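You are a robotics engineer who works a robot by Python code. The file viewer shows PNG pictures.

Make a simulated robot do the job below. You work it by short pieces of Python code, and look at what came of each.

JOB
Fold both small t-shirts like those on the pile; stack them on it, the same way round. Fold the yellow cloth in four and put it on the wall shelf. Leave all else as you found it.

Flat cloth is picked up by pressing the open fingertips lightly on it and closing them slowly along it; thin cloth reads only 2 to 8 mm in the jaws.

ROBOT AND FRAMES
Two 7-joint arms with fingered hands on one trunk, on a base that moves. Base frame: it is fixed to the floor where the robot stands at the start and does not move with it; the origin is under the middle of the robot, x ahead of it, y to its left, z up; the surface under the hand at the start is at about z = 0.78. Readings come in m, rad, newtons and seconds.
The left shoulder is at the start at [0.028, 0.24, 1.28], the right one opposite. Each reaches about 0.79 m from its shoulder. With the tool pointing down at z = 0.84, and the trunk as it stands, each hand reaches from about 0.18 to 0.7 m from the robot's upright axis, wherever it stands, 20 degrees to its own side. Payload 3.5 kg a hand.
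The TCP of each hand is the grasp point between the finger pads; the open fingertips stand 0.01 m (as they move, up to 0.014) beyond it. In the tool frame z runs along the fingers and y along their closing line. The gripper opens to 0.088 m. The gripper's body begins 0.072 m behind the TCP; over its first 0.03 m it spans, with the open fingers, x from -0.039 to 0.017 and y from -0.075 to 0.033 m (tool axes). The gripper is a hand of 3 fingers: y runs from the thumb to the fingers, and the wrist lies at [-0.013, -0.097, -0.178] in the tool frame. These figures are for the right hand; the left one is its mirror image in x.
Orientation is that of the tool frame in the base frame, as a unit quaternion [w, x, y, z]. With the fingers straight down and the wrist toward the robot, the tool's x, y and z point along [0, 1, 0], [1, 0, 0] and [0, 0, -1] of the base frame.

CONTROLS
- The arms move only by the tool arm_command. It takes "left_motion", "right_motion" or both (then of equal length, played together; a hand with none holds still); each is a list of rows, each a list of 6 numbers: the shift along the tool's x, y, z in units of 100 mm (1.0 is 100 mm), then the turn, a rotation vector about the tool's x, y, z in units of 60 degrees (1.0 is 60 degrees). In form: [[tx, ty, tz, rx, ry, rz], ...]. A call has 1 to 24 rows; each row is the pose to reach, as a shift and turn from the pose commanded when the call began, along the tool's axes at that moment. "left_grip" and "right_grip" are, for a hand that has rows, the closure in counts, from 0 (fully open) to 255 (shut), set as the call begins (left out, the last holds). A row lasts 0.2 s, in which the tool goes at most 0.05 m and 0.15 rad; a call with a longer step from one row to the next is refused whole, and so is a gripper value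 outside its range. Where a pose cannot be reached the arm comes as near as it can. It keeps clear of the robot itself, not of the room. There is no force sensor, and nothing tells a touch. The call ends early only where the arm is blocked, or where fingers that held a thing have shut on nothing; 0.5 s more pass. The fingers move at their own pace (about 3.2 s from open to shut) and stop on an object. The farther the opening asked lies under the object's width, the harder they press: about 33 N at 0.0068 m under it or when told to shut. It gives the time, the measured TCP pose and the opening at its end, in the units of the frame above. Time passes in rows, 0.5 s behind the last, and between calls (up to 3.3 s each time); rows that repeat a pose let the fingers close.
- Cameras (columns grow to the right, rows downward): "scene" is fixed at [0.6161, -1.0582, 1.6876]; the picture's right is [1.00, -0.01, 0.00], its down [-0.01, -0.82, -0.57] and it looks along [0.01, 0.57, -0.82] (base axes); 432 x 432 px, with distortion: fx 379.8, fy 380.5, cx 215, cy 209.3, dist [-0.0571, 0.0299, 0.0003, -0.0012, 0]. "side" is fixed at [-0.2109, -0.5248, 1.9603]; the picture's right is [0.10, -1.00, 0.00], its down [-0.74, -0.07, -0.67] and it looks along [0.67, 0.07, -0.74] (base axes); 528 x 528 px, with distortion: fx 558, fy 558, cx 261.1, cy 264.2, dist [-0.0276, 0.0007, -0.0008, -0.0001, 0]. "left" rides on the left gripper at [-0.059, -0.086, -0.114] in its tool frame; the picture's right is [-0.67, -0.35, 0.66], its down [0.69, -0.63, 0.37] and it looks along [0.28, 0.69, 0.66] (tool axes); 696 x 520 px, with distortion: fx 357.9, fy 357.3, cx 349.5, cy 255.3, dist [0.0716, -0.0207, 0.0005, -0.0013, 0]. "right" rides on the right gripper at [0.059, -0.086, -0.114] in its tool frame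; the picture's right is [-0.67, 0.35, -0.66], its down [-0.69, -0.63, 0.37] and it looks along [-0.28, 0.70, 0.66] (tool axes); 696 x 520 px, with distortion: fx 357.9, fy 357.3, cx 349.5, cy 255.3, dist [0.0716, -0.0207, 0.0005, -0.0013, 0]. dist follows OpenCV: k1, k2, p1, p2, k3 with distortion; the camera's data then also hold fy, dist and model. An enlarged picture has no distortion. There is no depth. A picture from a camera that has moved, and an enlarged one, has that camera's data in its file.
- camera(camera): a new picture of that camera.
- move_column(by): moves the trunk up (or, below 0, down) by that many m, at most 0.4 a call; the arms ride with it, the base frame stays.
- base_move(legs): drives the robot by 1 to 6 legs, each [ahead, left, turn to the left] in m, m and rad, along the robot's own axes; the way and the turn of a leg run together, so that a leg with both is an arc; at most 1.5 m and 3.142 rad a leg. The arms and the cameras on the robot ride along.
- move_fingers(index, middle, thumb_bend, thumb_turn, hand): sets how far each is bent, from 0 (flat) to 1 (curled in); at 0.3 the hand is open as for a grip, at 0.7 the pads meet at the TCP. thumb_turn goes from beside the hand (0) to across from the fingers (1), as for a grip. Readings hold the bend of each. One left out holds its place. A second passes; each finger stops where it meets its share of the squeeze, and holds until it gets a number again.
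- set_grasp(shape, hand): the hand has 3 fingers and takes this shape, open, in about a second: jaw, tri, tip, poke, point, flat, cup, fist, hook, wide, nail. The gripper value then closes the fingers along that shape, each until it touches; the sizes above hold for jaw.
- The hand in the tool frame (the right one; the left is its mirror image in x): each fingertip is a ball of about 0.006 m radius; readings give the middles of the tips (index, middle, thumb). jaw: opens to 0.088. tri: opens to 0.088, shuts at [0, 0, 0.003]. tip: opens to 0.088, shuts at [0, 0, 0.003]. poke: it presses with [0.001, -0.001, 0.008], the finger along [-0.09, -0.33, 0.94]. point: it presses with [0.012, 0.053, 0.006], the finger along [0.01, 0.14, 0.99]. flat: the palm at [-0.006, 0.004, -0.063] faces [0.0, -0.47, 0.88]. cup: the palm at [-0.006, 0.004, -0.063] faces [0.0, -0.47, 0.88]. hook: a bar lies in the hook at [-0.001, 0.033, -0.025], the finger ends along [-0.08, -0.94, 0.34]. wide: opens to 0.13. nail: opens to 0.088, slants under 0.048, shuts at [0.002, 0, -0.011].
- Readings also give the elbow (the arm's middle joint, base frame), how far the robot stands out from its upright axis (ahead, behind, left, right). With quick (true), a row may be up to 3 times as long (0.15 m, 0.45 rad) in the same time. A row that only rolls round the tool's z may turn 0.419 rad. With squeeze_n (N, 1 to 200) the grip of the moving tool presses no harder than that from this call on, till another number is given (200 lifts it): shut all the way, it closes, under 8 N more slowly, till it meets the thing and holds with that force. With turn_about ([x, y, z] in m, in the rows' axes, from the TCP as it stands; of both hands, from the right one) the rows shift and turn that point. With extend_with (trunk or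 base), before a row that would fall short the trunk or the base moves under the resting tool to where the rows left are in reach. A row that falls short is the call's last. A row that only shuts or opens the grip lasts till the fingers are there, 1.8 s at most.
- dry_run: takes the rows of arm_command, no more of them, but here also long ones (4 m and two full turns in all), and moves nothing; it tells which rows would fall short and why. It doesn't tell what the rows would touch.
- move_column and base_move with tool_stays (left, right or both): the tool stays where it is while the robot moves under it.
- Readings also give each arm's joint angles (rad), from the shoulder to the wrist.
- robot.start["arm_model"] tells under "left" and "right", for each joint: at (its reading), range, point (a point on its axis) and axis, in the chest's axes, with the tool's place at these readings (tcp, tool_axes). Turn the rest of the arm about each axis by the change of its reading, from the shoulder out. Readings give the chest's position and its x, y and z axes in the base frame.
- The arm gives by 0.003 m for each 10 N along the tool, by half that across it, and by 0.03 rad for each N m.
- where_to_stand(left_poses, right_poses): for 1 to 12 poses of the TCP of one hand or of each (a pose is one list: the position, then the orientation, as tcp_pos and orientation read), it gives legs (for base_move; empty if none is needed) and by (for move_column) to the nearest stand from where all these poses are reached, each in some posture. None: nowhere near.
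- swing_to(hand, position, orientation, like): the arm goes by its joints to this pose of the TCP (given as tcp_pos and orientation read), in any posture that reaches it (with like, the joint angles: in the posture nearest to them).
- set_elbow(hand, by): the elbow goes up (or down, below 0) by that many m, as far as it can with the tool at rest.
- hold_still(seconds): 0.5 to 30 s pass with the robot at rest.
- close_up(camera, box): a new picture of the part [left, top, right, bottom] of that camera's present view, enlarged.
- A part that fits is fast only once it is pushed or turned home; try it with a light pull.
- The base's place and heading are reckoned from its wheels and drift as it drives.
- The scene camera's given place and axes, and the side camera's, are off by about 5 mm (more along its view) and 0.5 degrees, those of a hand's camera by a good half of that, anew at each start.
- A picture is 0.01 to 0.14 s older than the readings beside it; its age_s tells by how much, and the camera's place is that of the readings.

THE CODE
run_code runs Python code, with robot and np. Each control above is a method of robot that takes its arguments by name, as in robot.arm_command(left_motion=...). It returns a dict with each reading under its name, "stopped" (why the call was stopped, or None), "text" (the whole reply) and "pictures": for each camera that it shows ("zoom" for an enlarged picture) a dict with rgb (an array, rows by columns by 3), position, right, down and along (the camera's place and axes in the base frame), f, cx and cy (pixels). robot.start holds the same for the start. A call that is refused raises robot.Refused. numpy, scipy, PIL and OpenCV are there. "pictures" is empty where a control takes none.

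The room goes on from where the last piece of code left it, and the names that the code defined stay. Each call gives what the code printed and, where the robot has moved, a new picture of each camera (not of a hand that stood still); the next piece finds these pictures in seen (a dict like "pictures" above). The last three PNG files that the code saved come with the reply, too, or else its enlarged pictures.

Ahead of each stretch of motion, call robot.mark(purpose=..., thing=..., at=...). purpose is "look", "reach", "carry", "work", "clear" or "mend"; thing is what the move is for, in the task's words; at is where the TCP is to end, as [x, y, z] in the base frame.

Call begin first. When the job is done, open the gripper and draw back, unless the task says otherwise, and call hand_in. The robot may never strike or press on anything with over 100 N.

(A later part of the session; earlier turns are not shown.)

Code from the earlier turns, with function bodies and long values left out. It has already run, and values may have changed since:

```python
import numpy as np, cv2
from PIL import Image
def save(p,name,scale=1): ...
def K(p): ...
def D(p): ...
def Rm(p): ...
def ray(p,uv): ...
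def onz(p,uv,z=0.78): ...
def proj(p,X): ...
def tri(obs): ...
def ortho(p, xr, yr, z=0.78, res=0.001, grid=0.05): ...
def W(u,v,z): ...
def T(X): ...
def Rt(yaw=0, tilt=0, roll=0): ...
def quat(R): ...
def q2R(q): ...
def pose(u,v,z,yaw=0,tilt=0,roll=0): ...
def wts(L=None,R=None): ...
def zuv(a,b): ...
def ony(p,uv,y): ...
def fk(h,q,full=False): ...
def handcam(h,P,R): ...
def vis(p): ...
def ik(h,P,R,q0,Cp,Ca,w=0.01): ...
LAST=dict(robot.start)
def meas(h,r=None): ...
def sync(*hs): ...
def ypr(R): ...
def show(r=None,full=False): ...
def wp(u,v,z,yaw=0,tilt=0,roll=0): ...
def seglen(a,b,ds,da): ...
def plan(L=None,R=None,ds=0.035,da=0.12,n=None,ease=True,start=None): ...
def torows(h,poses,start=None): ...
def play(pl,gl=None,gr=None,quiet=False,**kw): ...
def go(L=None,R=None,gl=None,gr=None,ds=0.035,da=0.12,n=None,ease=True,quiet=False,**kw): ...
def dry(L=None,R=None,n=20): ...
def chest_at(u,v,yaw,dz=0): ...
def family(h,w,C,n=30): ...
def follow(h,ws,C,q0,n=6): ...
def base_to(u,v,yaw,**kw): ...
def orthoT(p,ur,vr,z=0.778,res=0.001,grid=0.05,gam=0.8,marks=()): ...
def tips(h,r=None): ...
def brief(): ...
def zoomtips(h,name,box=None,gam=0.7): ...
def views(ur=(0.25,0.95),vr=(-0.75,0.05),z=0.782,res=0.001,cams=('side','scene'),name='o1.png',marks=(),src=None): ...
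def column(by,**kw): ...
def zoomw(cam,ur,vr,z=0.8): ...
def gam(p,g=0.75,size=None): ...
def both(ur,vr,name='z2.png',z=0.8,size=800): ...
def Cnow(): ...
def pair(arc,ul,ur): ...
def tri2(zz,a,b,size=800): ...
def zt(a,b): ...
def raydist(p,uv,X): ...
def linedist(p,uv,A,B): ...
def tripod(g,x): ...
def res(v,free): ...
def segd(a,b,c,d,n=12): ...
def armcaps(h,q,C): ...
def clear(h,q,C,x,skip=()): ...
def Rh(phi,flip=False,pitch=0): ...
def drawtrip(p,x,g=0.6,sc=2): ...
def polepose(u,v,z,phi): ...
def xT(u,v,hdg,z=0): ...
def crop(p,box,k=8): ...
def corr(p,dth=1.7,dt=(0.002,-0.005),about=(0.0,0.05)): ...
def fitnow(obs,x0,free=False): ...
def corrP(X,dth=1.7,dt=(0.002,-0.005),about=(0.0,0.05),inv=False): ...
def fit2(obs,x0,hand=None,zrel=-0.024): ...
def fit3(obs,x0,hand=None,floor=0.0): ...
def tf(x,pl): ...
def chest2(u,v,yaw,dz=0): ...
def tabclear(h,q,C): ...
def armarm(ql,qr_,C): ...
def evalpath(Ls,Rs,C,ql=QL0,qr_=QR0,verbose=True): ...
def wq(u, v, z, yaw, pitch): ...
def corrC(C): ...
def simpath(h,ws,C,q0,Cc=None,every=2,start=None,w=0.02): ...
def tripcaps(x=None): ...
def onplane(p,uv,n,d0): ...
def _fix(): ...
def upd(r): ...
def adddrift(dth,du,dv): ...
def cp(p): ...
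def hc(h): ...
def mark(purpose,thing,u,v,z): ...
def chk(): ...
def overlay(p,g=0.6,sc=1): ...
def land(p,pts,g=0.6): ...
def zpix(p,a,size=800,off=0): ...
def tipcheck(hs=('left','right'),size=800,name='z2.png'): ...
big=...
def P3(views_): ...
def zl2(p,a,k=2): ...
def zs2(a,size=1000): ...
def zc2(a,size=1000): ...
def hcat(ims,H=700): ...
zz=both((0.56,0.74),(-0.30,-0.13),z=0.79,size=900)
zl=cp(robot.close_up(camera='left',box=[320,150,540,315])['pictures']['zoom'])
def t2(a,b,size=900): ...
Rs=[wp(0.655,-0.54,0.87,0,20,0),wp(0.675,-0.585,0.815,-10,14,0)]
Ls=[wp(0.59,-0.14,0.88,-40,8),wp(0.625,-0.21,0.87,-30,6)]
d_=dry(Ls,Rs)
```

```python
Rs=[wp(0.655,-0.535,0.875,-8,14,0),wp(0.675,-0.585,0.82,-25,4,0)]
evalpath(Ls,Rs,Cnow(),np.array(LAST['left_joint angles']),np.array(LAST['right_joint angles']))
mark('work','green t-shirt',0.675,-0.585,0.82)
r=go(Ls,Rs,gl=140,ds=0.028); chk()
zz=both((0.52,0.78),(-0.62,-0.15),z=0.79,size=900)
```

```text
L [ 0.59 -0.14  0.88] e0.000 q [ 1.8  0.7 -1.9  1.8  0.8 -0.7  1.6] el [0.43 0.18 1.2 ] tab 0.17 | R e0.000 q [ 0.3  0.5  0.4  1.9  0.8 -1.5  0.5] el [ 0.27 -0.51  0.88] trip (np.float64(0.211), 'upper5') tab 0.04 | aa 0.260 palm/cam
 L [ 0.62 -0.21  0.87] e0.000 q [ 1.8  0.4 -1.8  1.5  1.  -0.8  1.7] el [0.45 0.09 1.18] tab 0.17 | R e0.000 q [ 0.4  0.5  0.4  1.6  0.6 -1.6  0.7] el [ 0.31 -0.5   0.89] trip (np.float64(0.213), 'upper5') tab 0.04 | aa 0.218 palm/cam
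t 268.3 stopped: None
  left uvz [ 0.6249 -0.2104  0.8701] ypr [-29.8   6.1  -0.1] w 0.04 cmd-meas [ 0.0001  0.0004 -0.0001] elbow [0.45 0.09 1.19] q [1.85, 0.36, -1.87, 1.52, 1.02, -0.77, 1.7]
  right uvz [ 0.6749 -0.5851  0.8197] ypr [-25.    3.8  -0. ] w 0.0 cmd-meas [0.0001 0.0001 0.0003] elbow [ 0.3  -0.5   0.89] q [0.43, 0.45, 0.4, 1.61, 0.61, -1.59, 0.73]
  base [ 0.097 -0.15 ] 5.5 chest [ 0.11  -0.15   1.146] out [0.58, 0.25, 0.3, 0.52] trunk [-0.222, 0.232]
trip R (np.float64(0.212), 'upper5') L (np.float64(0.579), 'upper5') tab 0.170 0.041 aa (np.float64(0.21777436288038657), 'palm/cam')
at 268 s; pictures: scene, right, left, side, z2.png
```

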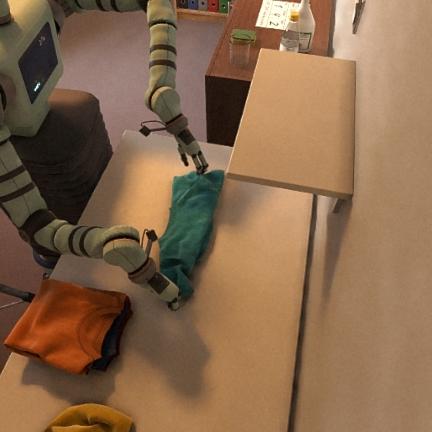

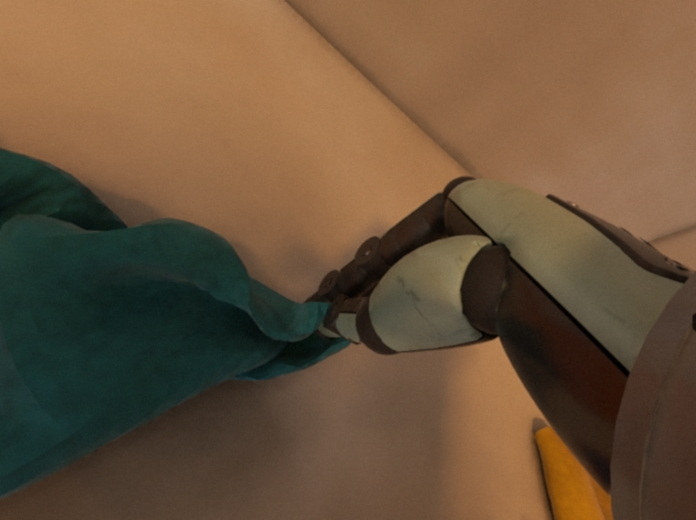

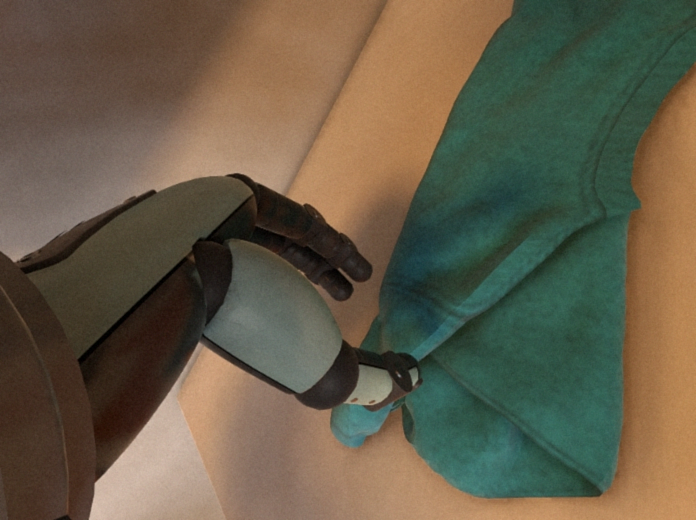

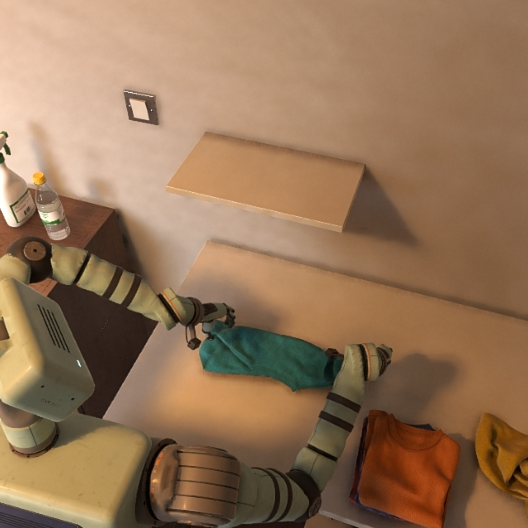

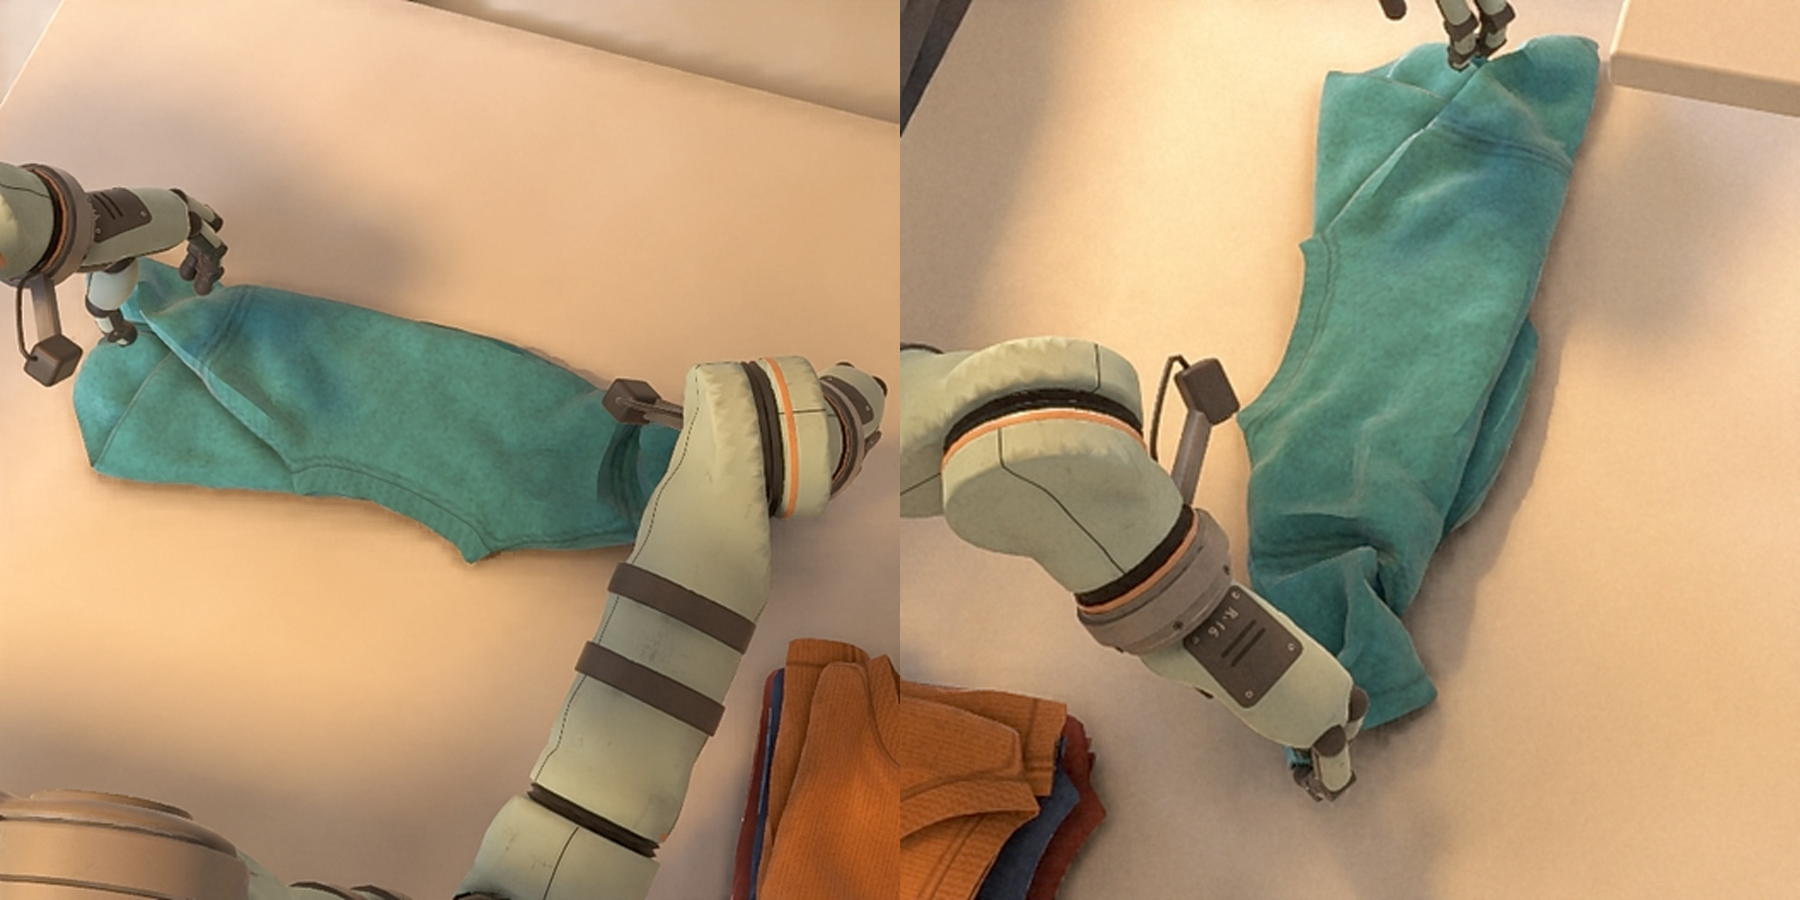

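```python
mark('clear','green t-shirt',0.68,-0.59,0.815)
r=go(R=[wp(0.678,-0.592,0.812,-25,4,0)],gr=140,n=5,quiet=True); brief()
mark('reach','green t-shirt',0.615,-0.47,0.865)
r=go(R=[wp(0.675,-0.59,0.85,-22,4,0),wp(0.645,-0.53,0.87,-10,4,0),wp(0.615,-0.47,0.865,0,3,0)],ds=0.03); chk()
PR=hc('right'); PL=hc('left')
src={'l':PL,'r':PR,'scene':robot.camera(camera='scene')['pictures']['scene']}
_=views((0.50,0.78),(-0.62,-0.15),z=0.795,res=0.0008,cams=('l','r','scene'),src=src)
```

```text
l z 0.8701 d 0.0001 w 0.0400 tips [[0.0247, 0.0028], [0.0256, 0.0029], [-0.0267, 0.0018]] | r z 0.8122 d 0.0002 w 0.0403 tips [[0.0261, 0.0024], [0.0259, 0.0023], [-0.0271, 0.0023]]
t 271.6 stopped: None
  left uvz [ 0.625  -0.21    0.8702] ypr [-29.9   6.1  -0.1] w 0.04 cmd-meas [-0.      0.     -0.0002] elbow [0.45 0.09 1.19] q [1.85, 0.37, -1.87, 1.53, 1.02, -0.78, 1.7]
  right uvz [ 0.6145 -0.4703  0.865 ] ypr [ 0.2  3.3 -0.1] w 0.0403 cmd-meas [0.0005 0.0003 0.    ] elbow [ 0.27 -0.48  0.87] q [0.33, 0.35, 0.34, 2.04, 0.97, -1.94, 0.65]
  base [ 0.097 -0.15 ] 5.5 chest [ 0.11  -0.149  1.145] out [0.58, 0.25, 0.3, 0.43] trunk [-0.222, 0.232]
trip R (np.float64(0.211), 'upper5') L (np.float64(0.579), 'upper5') tab 0.170 0.046 aa (np.float64(0.14994662489981844), 'cam/cam')
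at 272 s; pictures: scene, right, side, o1.png
```

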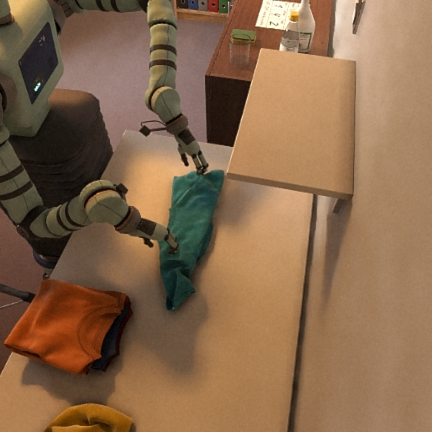

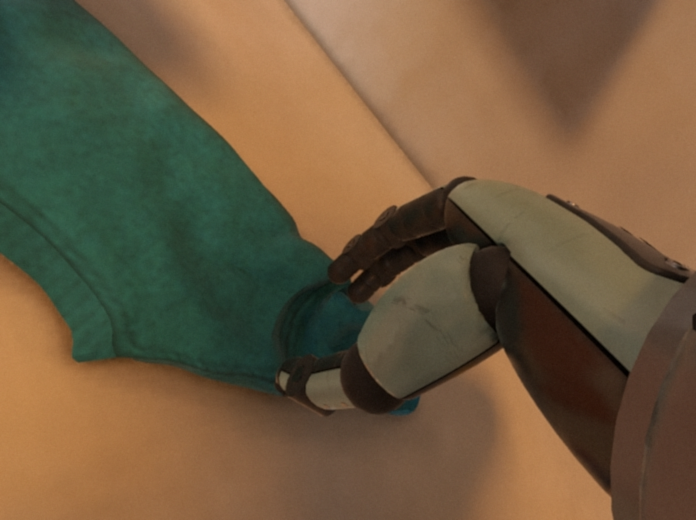

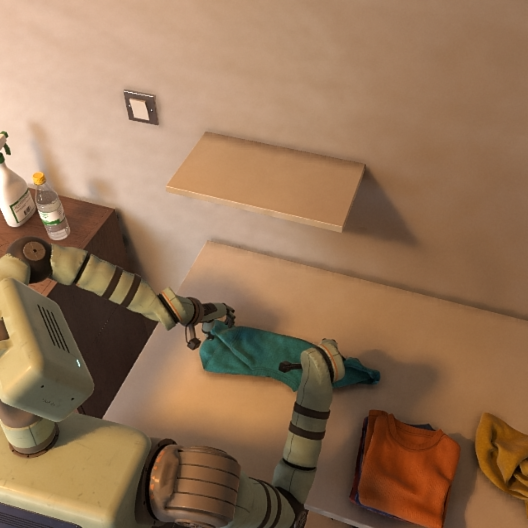

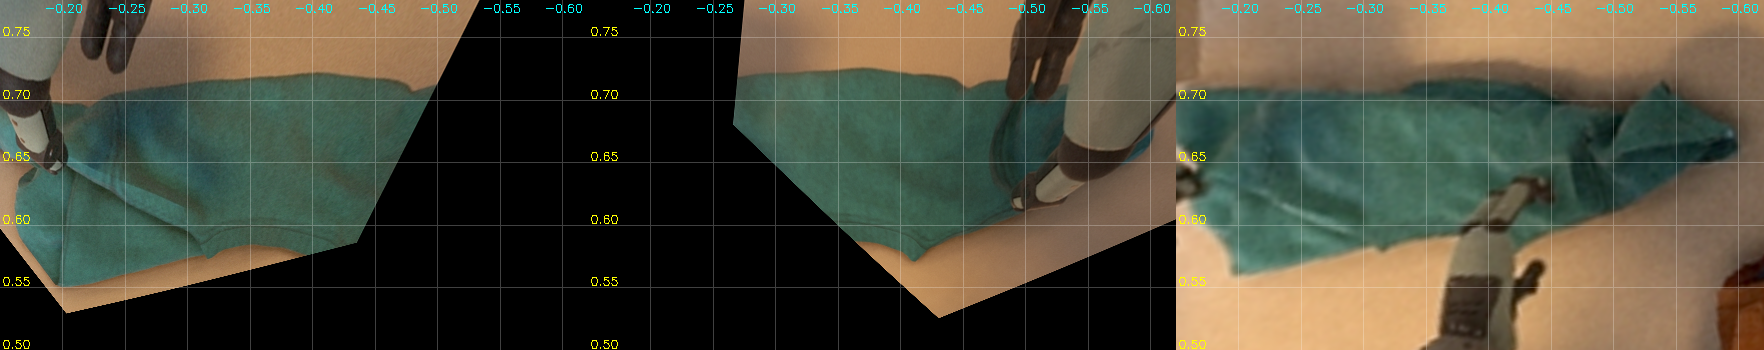

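```python
zz=both((0.56,0.72),(-0.33,-0.17),z=0.8,size=800,name='t.png')
zl=cp(robot.close_up(camera='left',box=[380,190,640,385])['pictures']['zoom'])
Image.fromarray(np.vstack([np.hstack([gam(zz['side'],size=800),gam(zz['scene'],size=800)]),np.hstack([gam(zl,0.6),np.zeros((517,904,3),np.uint8)])])).save('h.png')
print([T(onz(PR,a,0.787)).round(3) for a in [(75,360),(112,358),(200,375),(272,392)]])
```

```text
[array([ 0.573, -0.41 ,  0.787]), array([ 0.581, -0.42 ,  0.787]), array([ 0.597, -0.456,  0.787]), array([ 0.612, -0.495,  0.787])]
at 272 s; pictures: t.png, h.png
```

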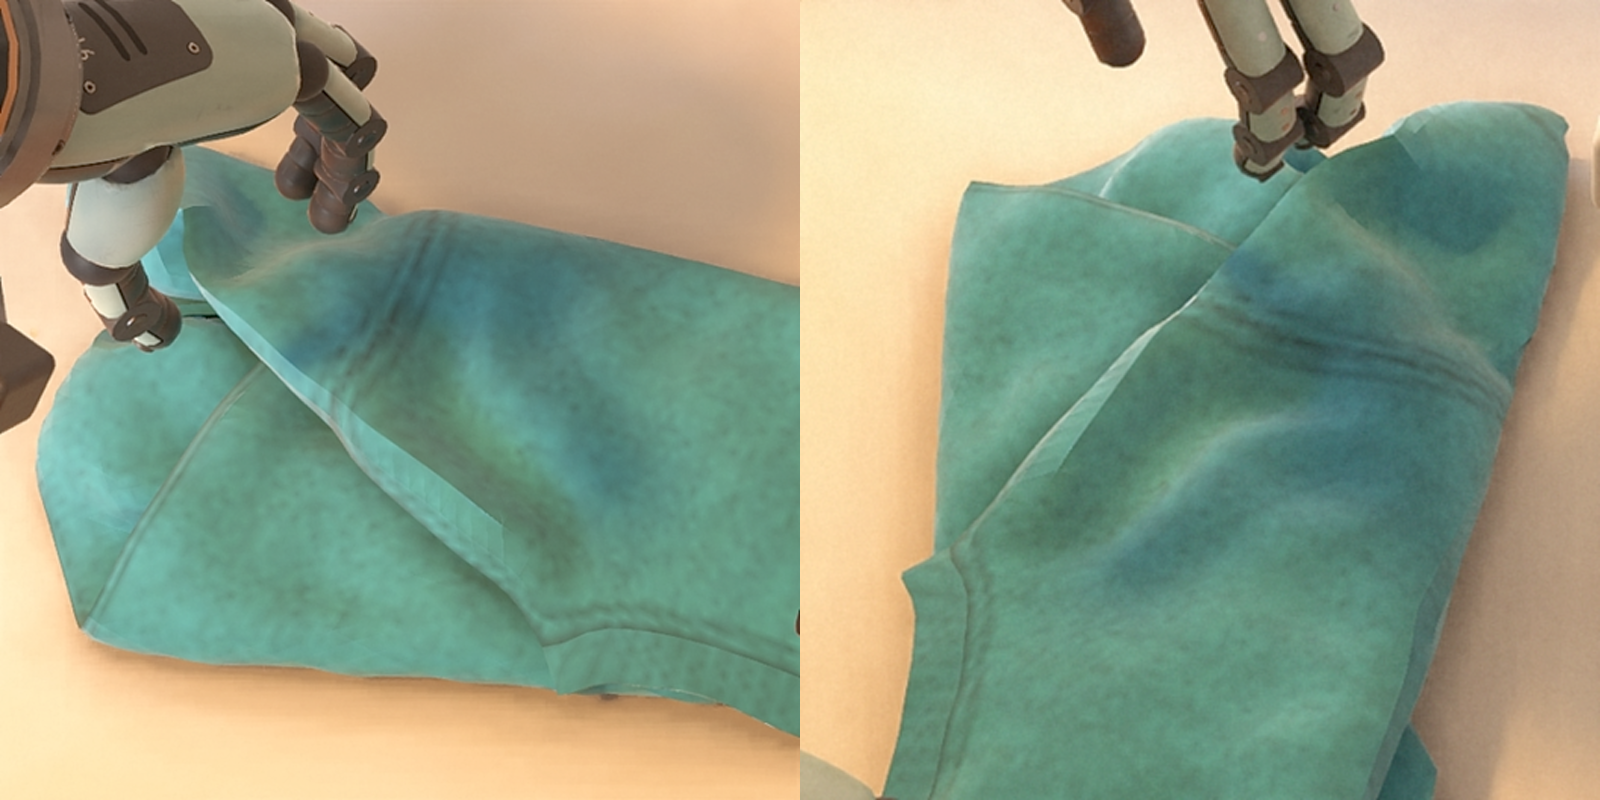

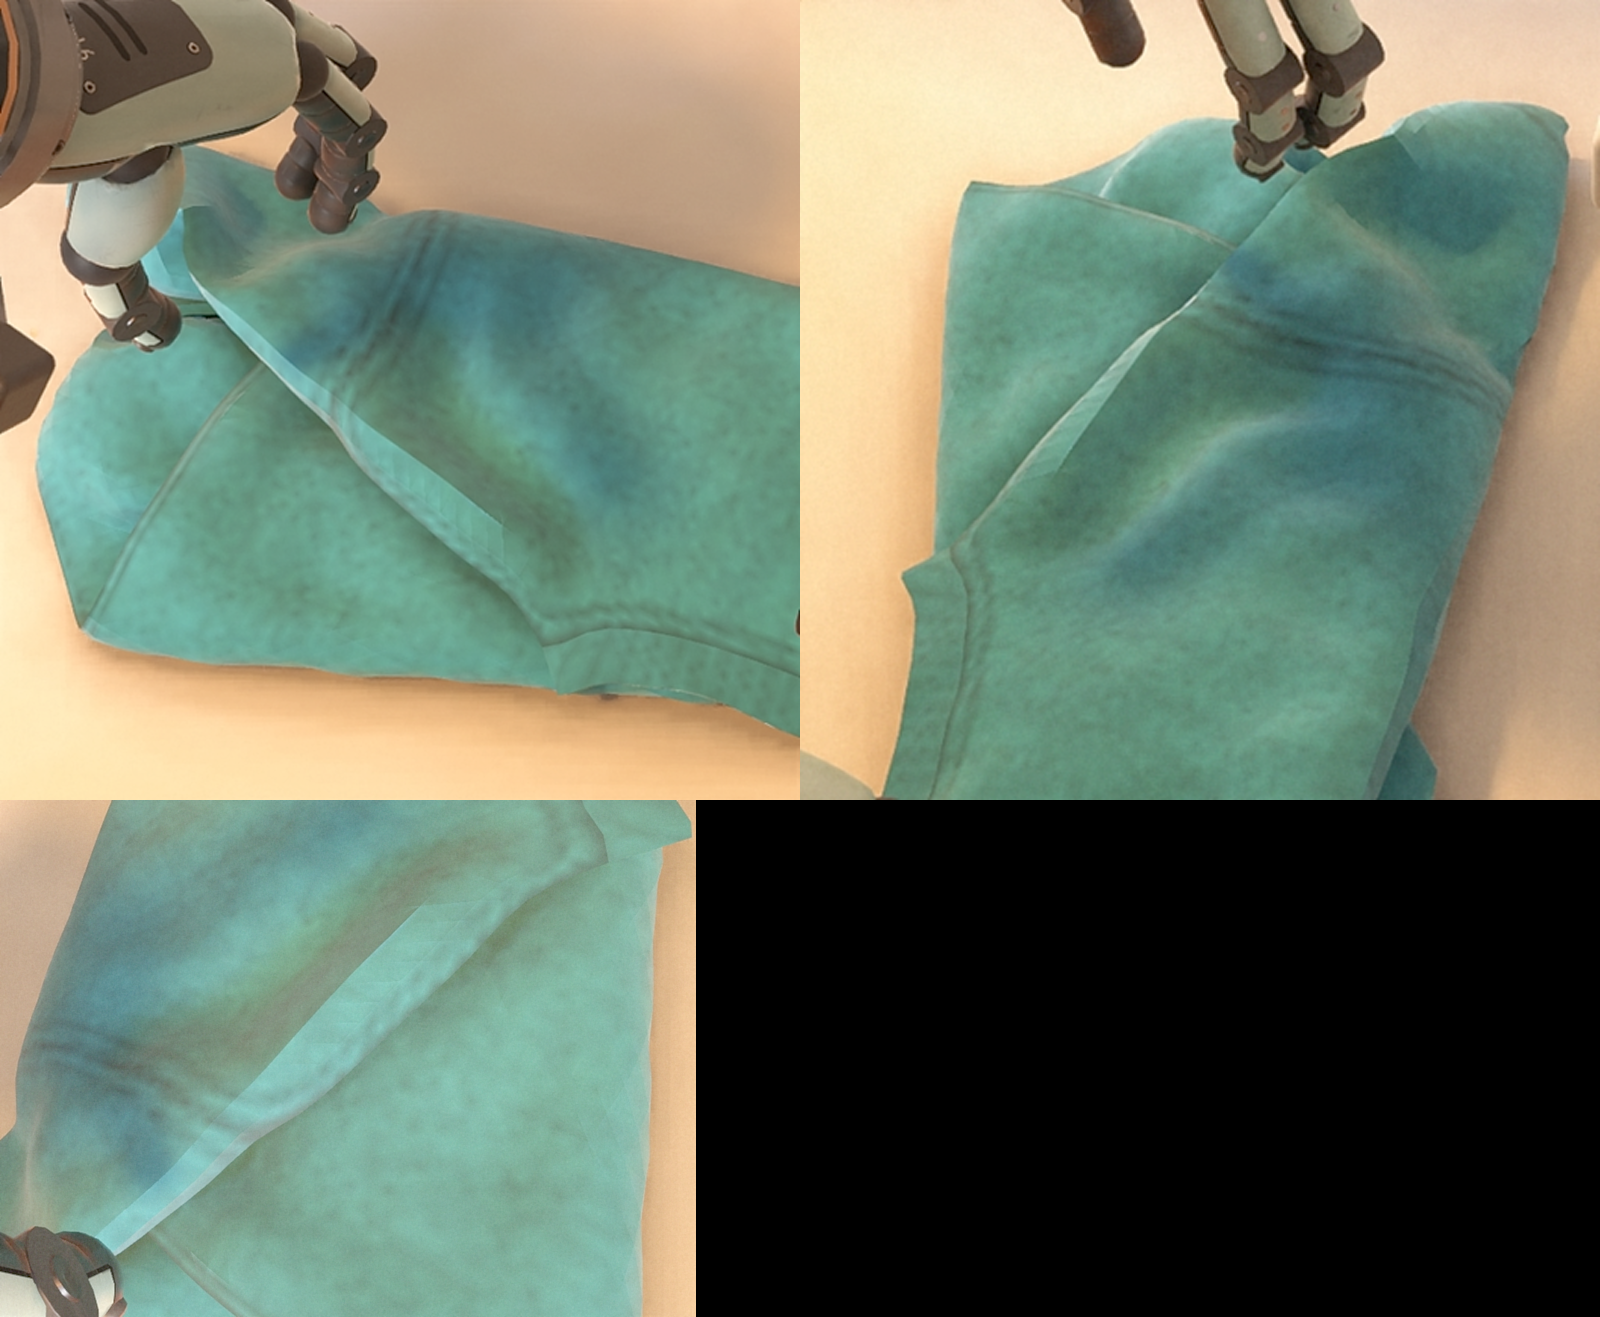

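```python
def zl1(a): return (zl,np.array(a,float))
print('sh pt',P3([zl1((250,335)),(zz['side'],zpix(zz['side'],(335,422),800))]),t2((335,415),(1197,298),800))
print('seam end',P3([zl1((152,432)),(zz['side'],zpix(zz['side'],(266,368),800))]),t2((266,368),(1236,246),800))
print('ridge start',P3([zl1((420,105)),(zz['side'],zpix(zz['side'],(502,522),800))]),t2((502,522),(1060,470),800))
print('collar',P3([zl1((608,62)),(zz['side'],zpix(zz['side'],(545,645),800))]),t2((545,645),(950,556),800))
print('armhole mid',t2((390,310),(1340,338),800))
```

```text
sh pt (array([ 0.619, -0.237,  0.81 ]), array([0.0006, 0.0006])) ([0.628, -0.23, 0.81], 0.0045)
seam end (array([ 0.633, -0.212,  0.805]), array([0.0016, 0.0016])) ([0.634, -0.21, 0.81], 0.0024)
ridge start (array([ 0.603, -0.288,  0.813]), array([0.0009, 0.0009])) ([0.61, -0.284, 0.809], 0.0014)
collar (array([ 0.582, -0.307,  0.798]), array([0.001, 0.001])) ([0.587, -0.304, 0.795], 0.0006)
armhole mid ([0.665, -0.231, 0.806], 0.004)
at 272 s; pictures: none, as the robot has not moved
```

```python
oL=(-28,3,0); oR=(8,0,0)
mark('reach','green t-shirt',0.622,-0.479,0.7895)
r=go([wp(0.625,-0.252,0.84,*oL),wp(0.625,-0.255,0.810,*oL)],[wp(0.621,-0.478,0.825,*oR),wp(0.622,-0.479,0.7895,*oR)],ds=0.02); chk(); brief()
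def tipz(name='h.png',g=0.5): Image.fromarray(np.hstack([zoomtips('left',None,box=[270,220,510,420],gam=g),zoomtips('right',None,box=[186,220,426,420],gam=g)])).save(name)
tipz()
```

```text
t 273.3 stopped: None
  left uvz [ 0.6247 -0.2548  0.8099] ypr [-28.1   3.1  -0.1] w 0.04 cmd-meas [ 0.0003 -0.0002  0.0001] elbow [0.44 0.03 1.14] q [1.76, 0.12, -1.9, 1.23, 1.1, -0.74, 1.63]
  right uvz [ 0.6222 -0.4792  0.7933] ypr [8.1 0.6 0.2] w 0.0403 cmd-meas [-0.0002  0.0002 -0.0038] elbow [ 0.26 -0.49  0.87] q [0.27, 0.38, 0.31, 1.82, 0.96, -1.65, 0.35]
  base [ 0.097 -0.15 ] 5.5 chest [ 0.109 -0.149  1.146] out [0.57, 0.25, 0.31, 0.45] trunk [-0.222, 0.232]
trip R (np.float64(0.209), 'upper5') L (np.float64(0.58), 'upper5') tab 0.115 0.051 aa (np.float64(0.12059697809793091), 'cam/cam')
l z 0.8099 d -0.0001 w 0.0400 tips [[0.0247, 0.0028], [0.0256, 0.0029], [-0.0267, 0.0018]] | r z 0.7933 d 0.0038 w 0.0403 tips [[0.0261, 0.0024], [0.0259, 0.0023], [-0.0271, 0.0023]]
at 273 s; pictures: scene, right, left, side, h.png
```

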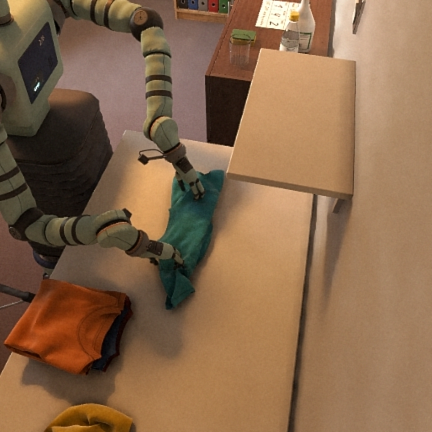

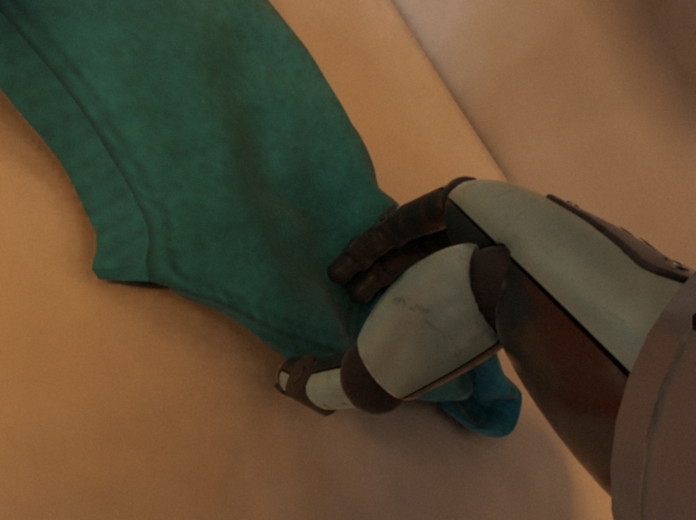

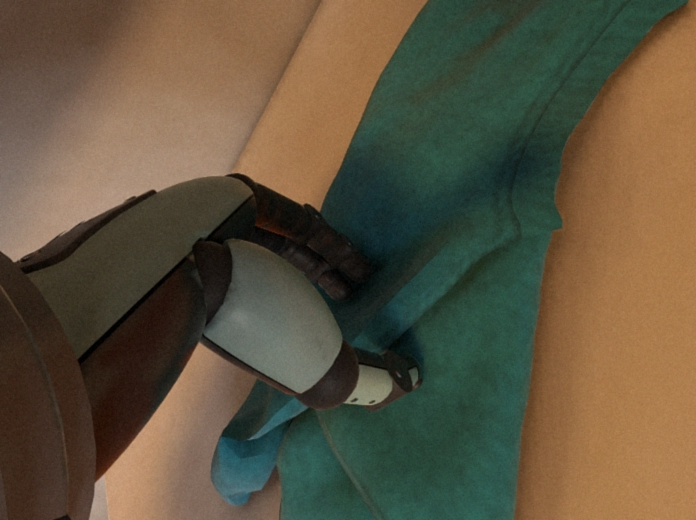

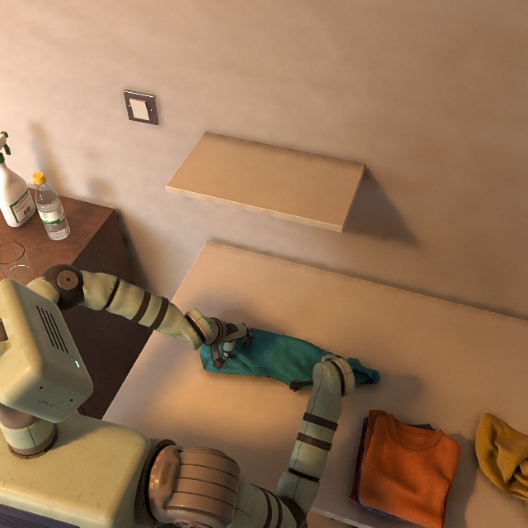

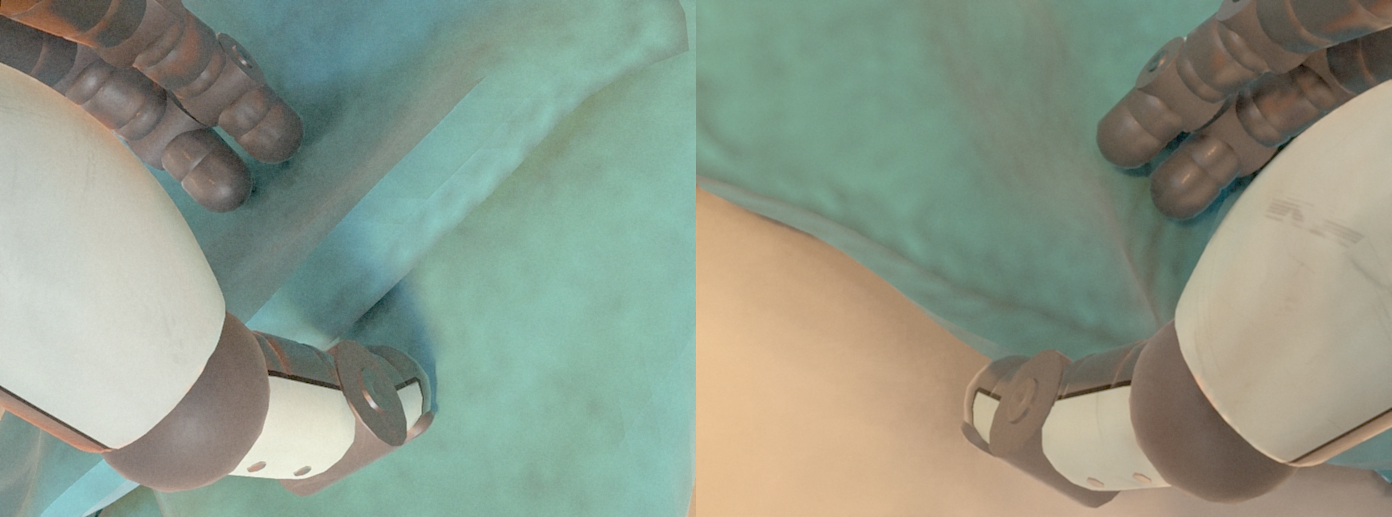

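```python
r=go([wp(0.627,-0.256,0.808,*oL)],[wp(0.626,-0.4785,0.7895,*oR)],gl=255,gr=255,n=8,quiet=True); brief()
mark('work','green t-shirt',0.63,-0.475,0.87)
r=go([wp(0.63,-0.254,0.835,-26,4),wp(0.635,-0.25,0.875,-22,6)],[wp(0.628,-0.478,0.825,8,2),wp(0.635,-0.476,0.875,8,6)],ds=0.022); chk(); brief()
tipz()
zz=both((0.52,0.78),(-0.62,-0.15),z=0.81,size=900)
```

```text
l z 0.8084 d 0.0004 w 0.0000 tips [[0.0013, 0.0031], [-0.0012, 0.0043], [-0.0059, 0.0019]] | r z 0.7917 d 0.0022 w 0.0000 tips [[0.0124, 0.0022], [-0.0037, -0.0007], [0.0145, -0.0033]]
t 279.1 stopped: None
  left uvz [ 0.6348 -0.2504  0.8753] ypr [-22.2   5.9  -0.2] w 0.0 cmd-meas [ 0.0002  0.0004 -0.0003] elbow [0.44 0.04 1.18] q [1.87, 0.21, -1.83, 1.36, 1.16, -0.9, 1.77]
  right uvz [ 0.635  -0.4764  0.8748] ypr [8.1 6.  0.2] w 0.0 cmd-meas [0.     0.0004 0.0002] elbow [ 0.28 -0.5   0.88] q [0.36, 0.42, 0.36, 1.96, 1.08, -1.83, 0.48]
  base [ 0.097 -0.15 ] 5.5 chest [ 0.11  -0.15   1.146] out [0.56, 0.25, 0.3, 0.46] trunk [-0.222, 0.232]
trip R (np.float64(0.211), 'upper5') L (np.float64(0.578), 'upper5') tab 0.176 0.050 aa (np.float64(0.11446168263168441), 'cam/cam')
l z 0.8753 d 0.0003 w 0.0000 tips [[0.0016, 0.0029], [-0.0013, 0.0026], [-0.0059, 0.0019]] | r z 0.8748 d -0.0002 w 0.0000 tips [[0.0067, 0.0015], [-0.0092, -0.0039], [0.0245, -0.0083]]
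at 281 s; pictures: scene, right, left, side, h.png, z2.png
```

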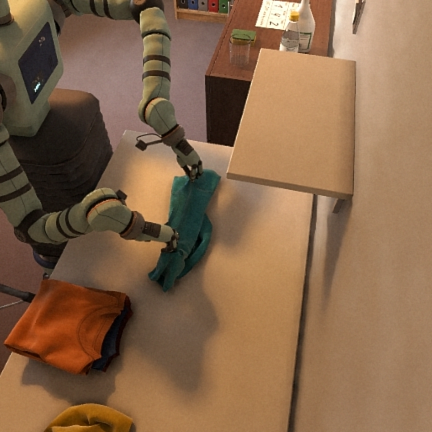

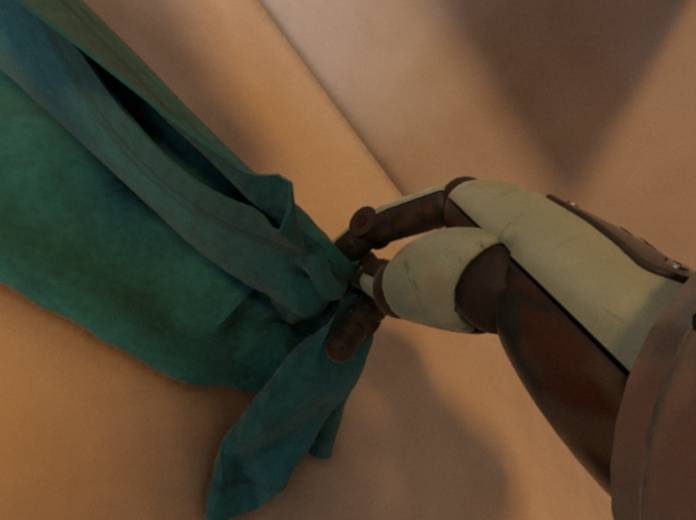

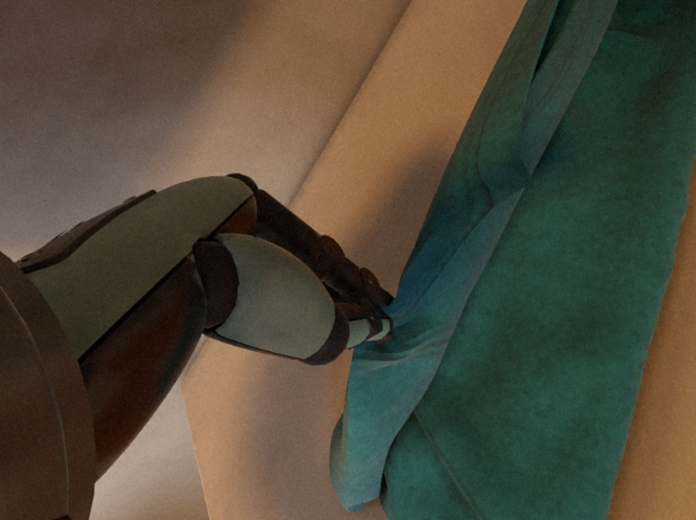

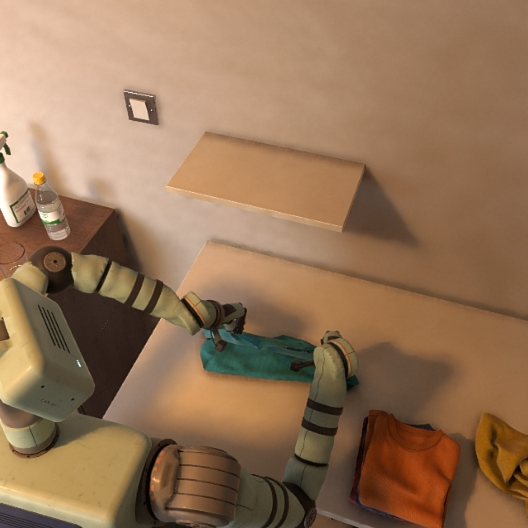

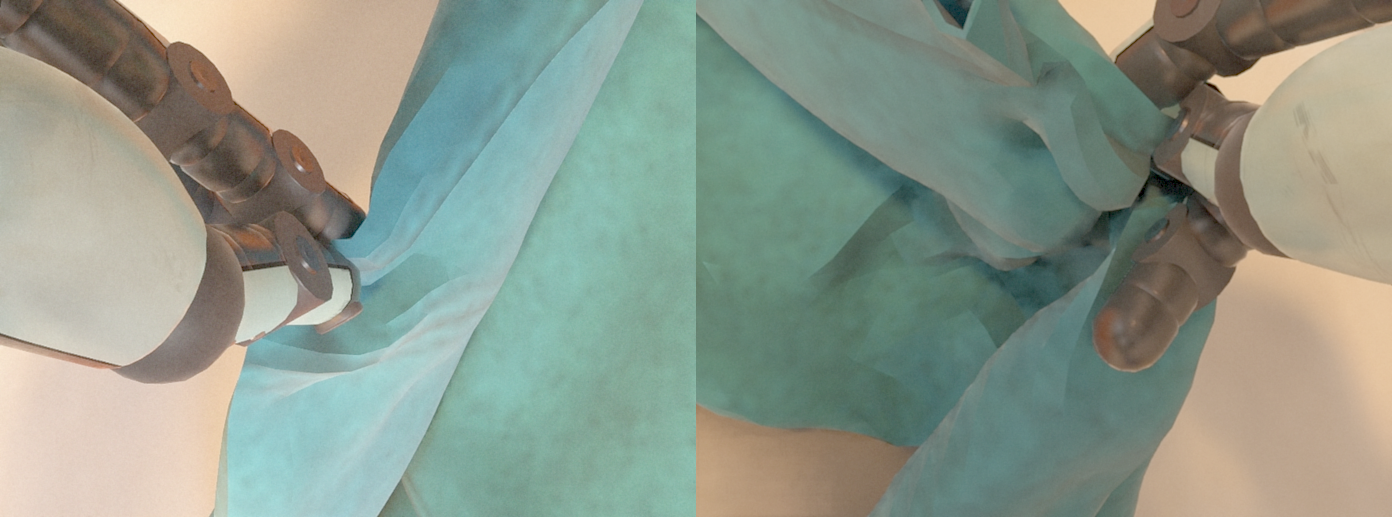

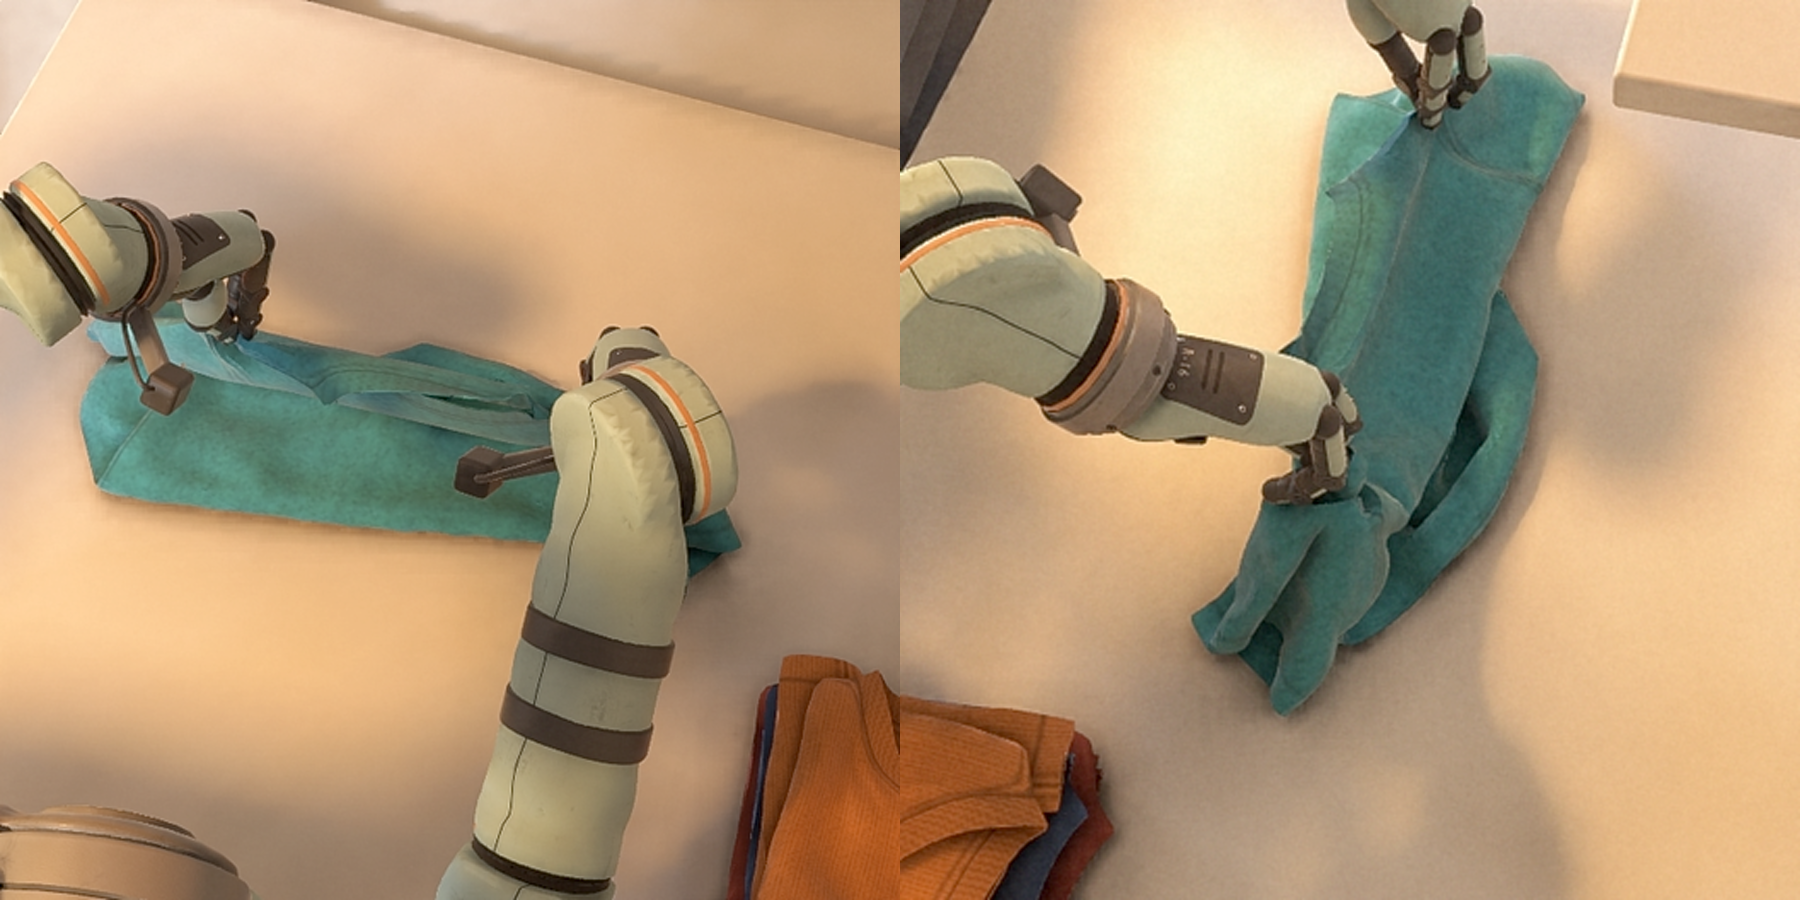

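```python
Ls=[wp(0.645,-0.23,0.98,-16,18),wp(0.655,-0.21,1.12,-12,34),wp(0.66,-0.195,1.25,-10,46)]
Rs=[wp(0.645,-0.458,0.98,8,18),wp(0.655,-0.44,1.12,8,34),wp(0.66,-0.425,1.25,8,46)]
d_=dry(Ls,Rs); print(d_); evalpath(Ls,Rs,Cnow(),np.array(LAST['left_joint angles']),np.array(LAST['right_joint angles']))
if d_.startswith('every'):
    mark('work','green t-shirt',0.66,-0.425,1.25)
    r=go(Ls,Rs,ds=0.028); chk(); brief()
    zz=big(boxes={'side':[130,130,400,400],'scene':[30,20,300,290]})
```

```text
every row is in reach
left fingertips at the last pose, as now bent (base frame): [[0.594, -0.353, 1.249], [0.598, -0.338, 1.247], [0.591, -0.345, 1.246]]
right fingertips at the last pose, as now bent (base frame): [[0.542, -0.557, 1.254], [0.525, -0.577, 1.246], [0.546, -0.57, 1.273]]
 L [ 0.64 -0.23  0.98] e0.000 q [ 2.   0.4 -1.8  1.6  1.1 -1.1  2.1] el [0.44 0.07 1.24] tab 0.20 | R e0.000 q [ 0.5  0.5  0.4  2.1  1.1 -1.9  0.6] el [ 0.32 -0.5   0.9 ] trip (np.float64(0.213), 'upper5') tab 0.05 | aa 0.111 cam/cam
 L [ 0.66 -0.21  1.12] e0.000 q [ 2.2  0.5 -1.7  1.7  1.  -1.3  2.2] el [0.41 0.1  1.31] tab 0.23 | R e0.000 q [ 0.7  0.6  0.4  2.2  1.2 -2.   0.8] el [ 0.38 -0.51  0.95] trip (np.float64(0.216), 'upper5') tab 0.06 | aa 0.111 cam/cam
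 L [ 0.66 -0.19  1.25] e0.000 q [ 2.3  0.6 -1.6  1.7  1.1 -1.4  2.2] el [0.38 0.12 1.35] tab 0.26 | R e0.000 q [ 1.   0.7  0.4  2.1  1.2 -2.   0.8] el [ 0.43 -0.51  1.02] trip (np.float64(0.22), 'upper5') tab 0.12 | aa 0.108 cam/cam
t 284.1 stopped: None
  left uvz [ 0.6597 -0.1951  1.25  ] ypr [-9.7 46.1 -0.4] w 0.0 cmd-meas [0.0003 0.0001 0.    ] elbow [0.37 0.12 1.36] q [2.37, 0.64, -1.66, 1.74, 1.07, -1.34, 2.18]
  right uvz [ 0.66   -0.4257  1.2502] ypr [ 7.7 45.7  0.3] w 0.0 cmd-meas [ 0.      0.0007 -0.0002] elbow [ 0.43 -0.5   1.02] q [1.0, 0.66, 0.41, 2.15, 1.23, -2.03, 0.86]
  base [ 0.097 -0.15 ] 5.5 chest [ 0.11  -0.149  1.146] out [0.57, 0.25, 0.31, 0.46] trunk [-0.222, 0.232]
trip R (np.float64(0.221), 'upper5') L (np.float64(0.574), 'upper5') tab 0.258 0.122 aa (np.float64(0.107536955815064), 'cam/cam')
l z 1.2500 d 0.0000 w 0.0000 tips [[0.0029, 0.0037], [-0.0039, 0.0026], [-0.0045, 0.0023]] | r z 1.2502 d 0.0002 w 0.0000 tips [[0.0067, 0.0015], [-0.0092, -0.0039], [0.024, -0.0083]]
at 285 s; pictures: scene, right, left, side, z2.png
```

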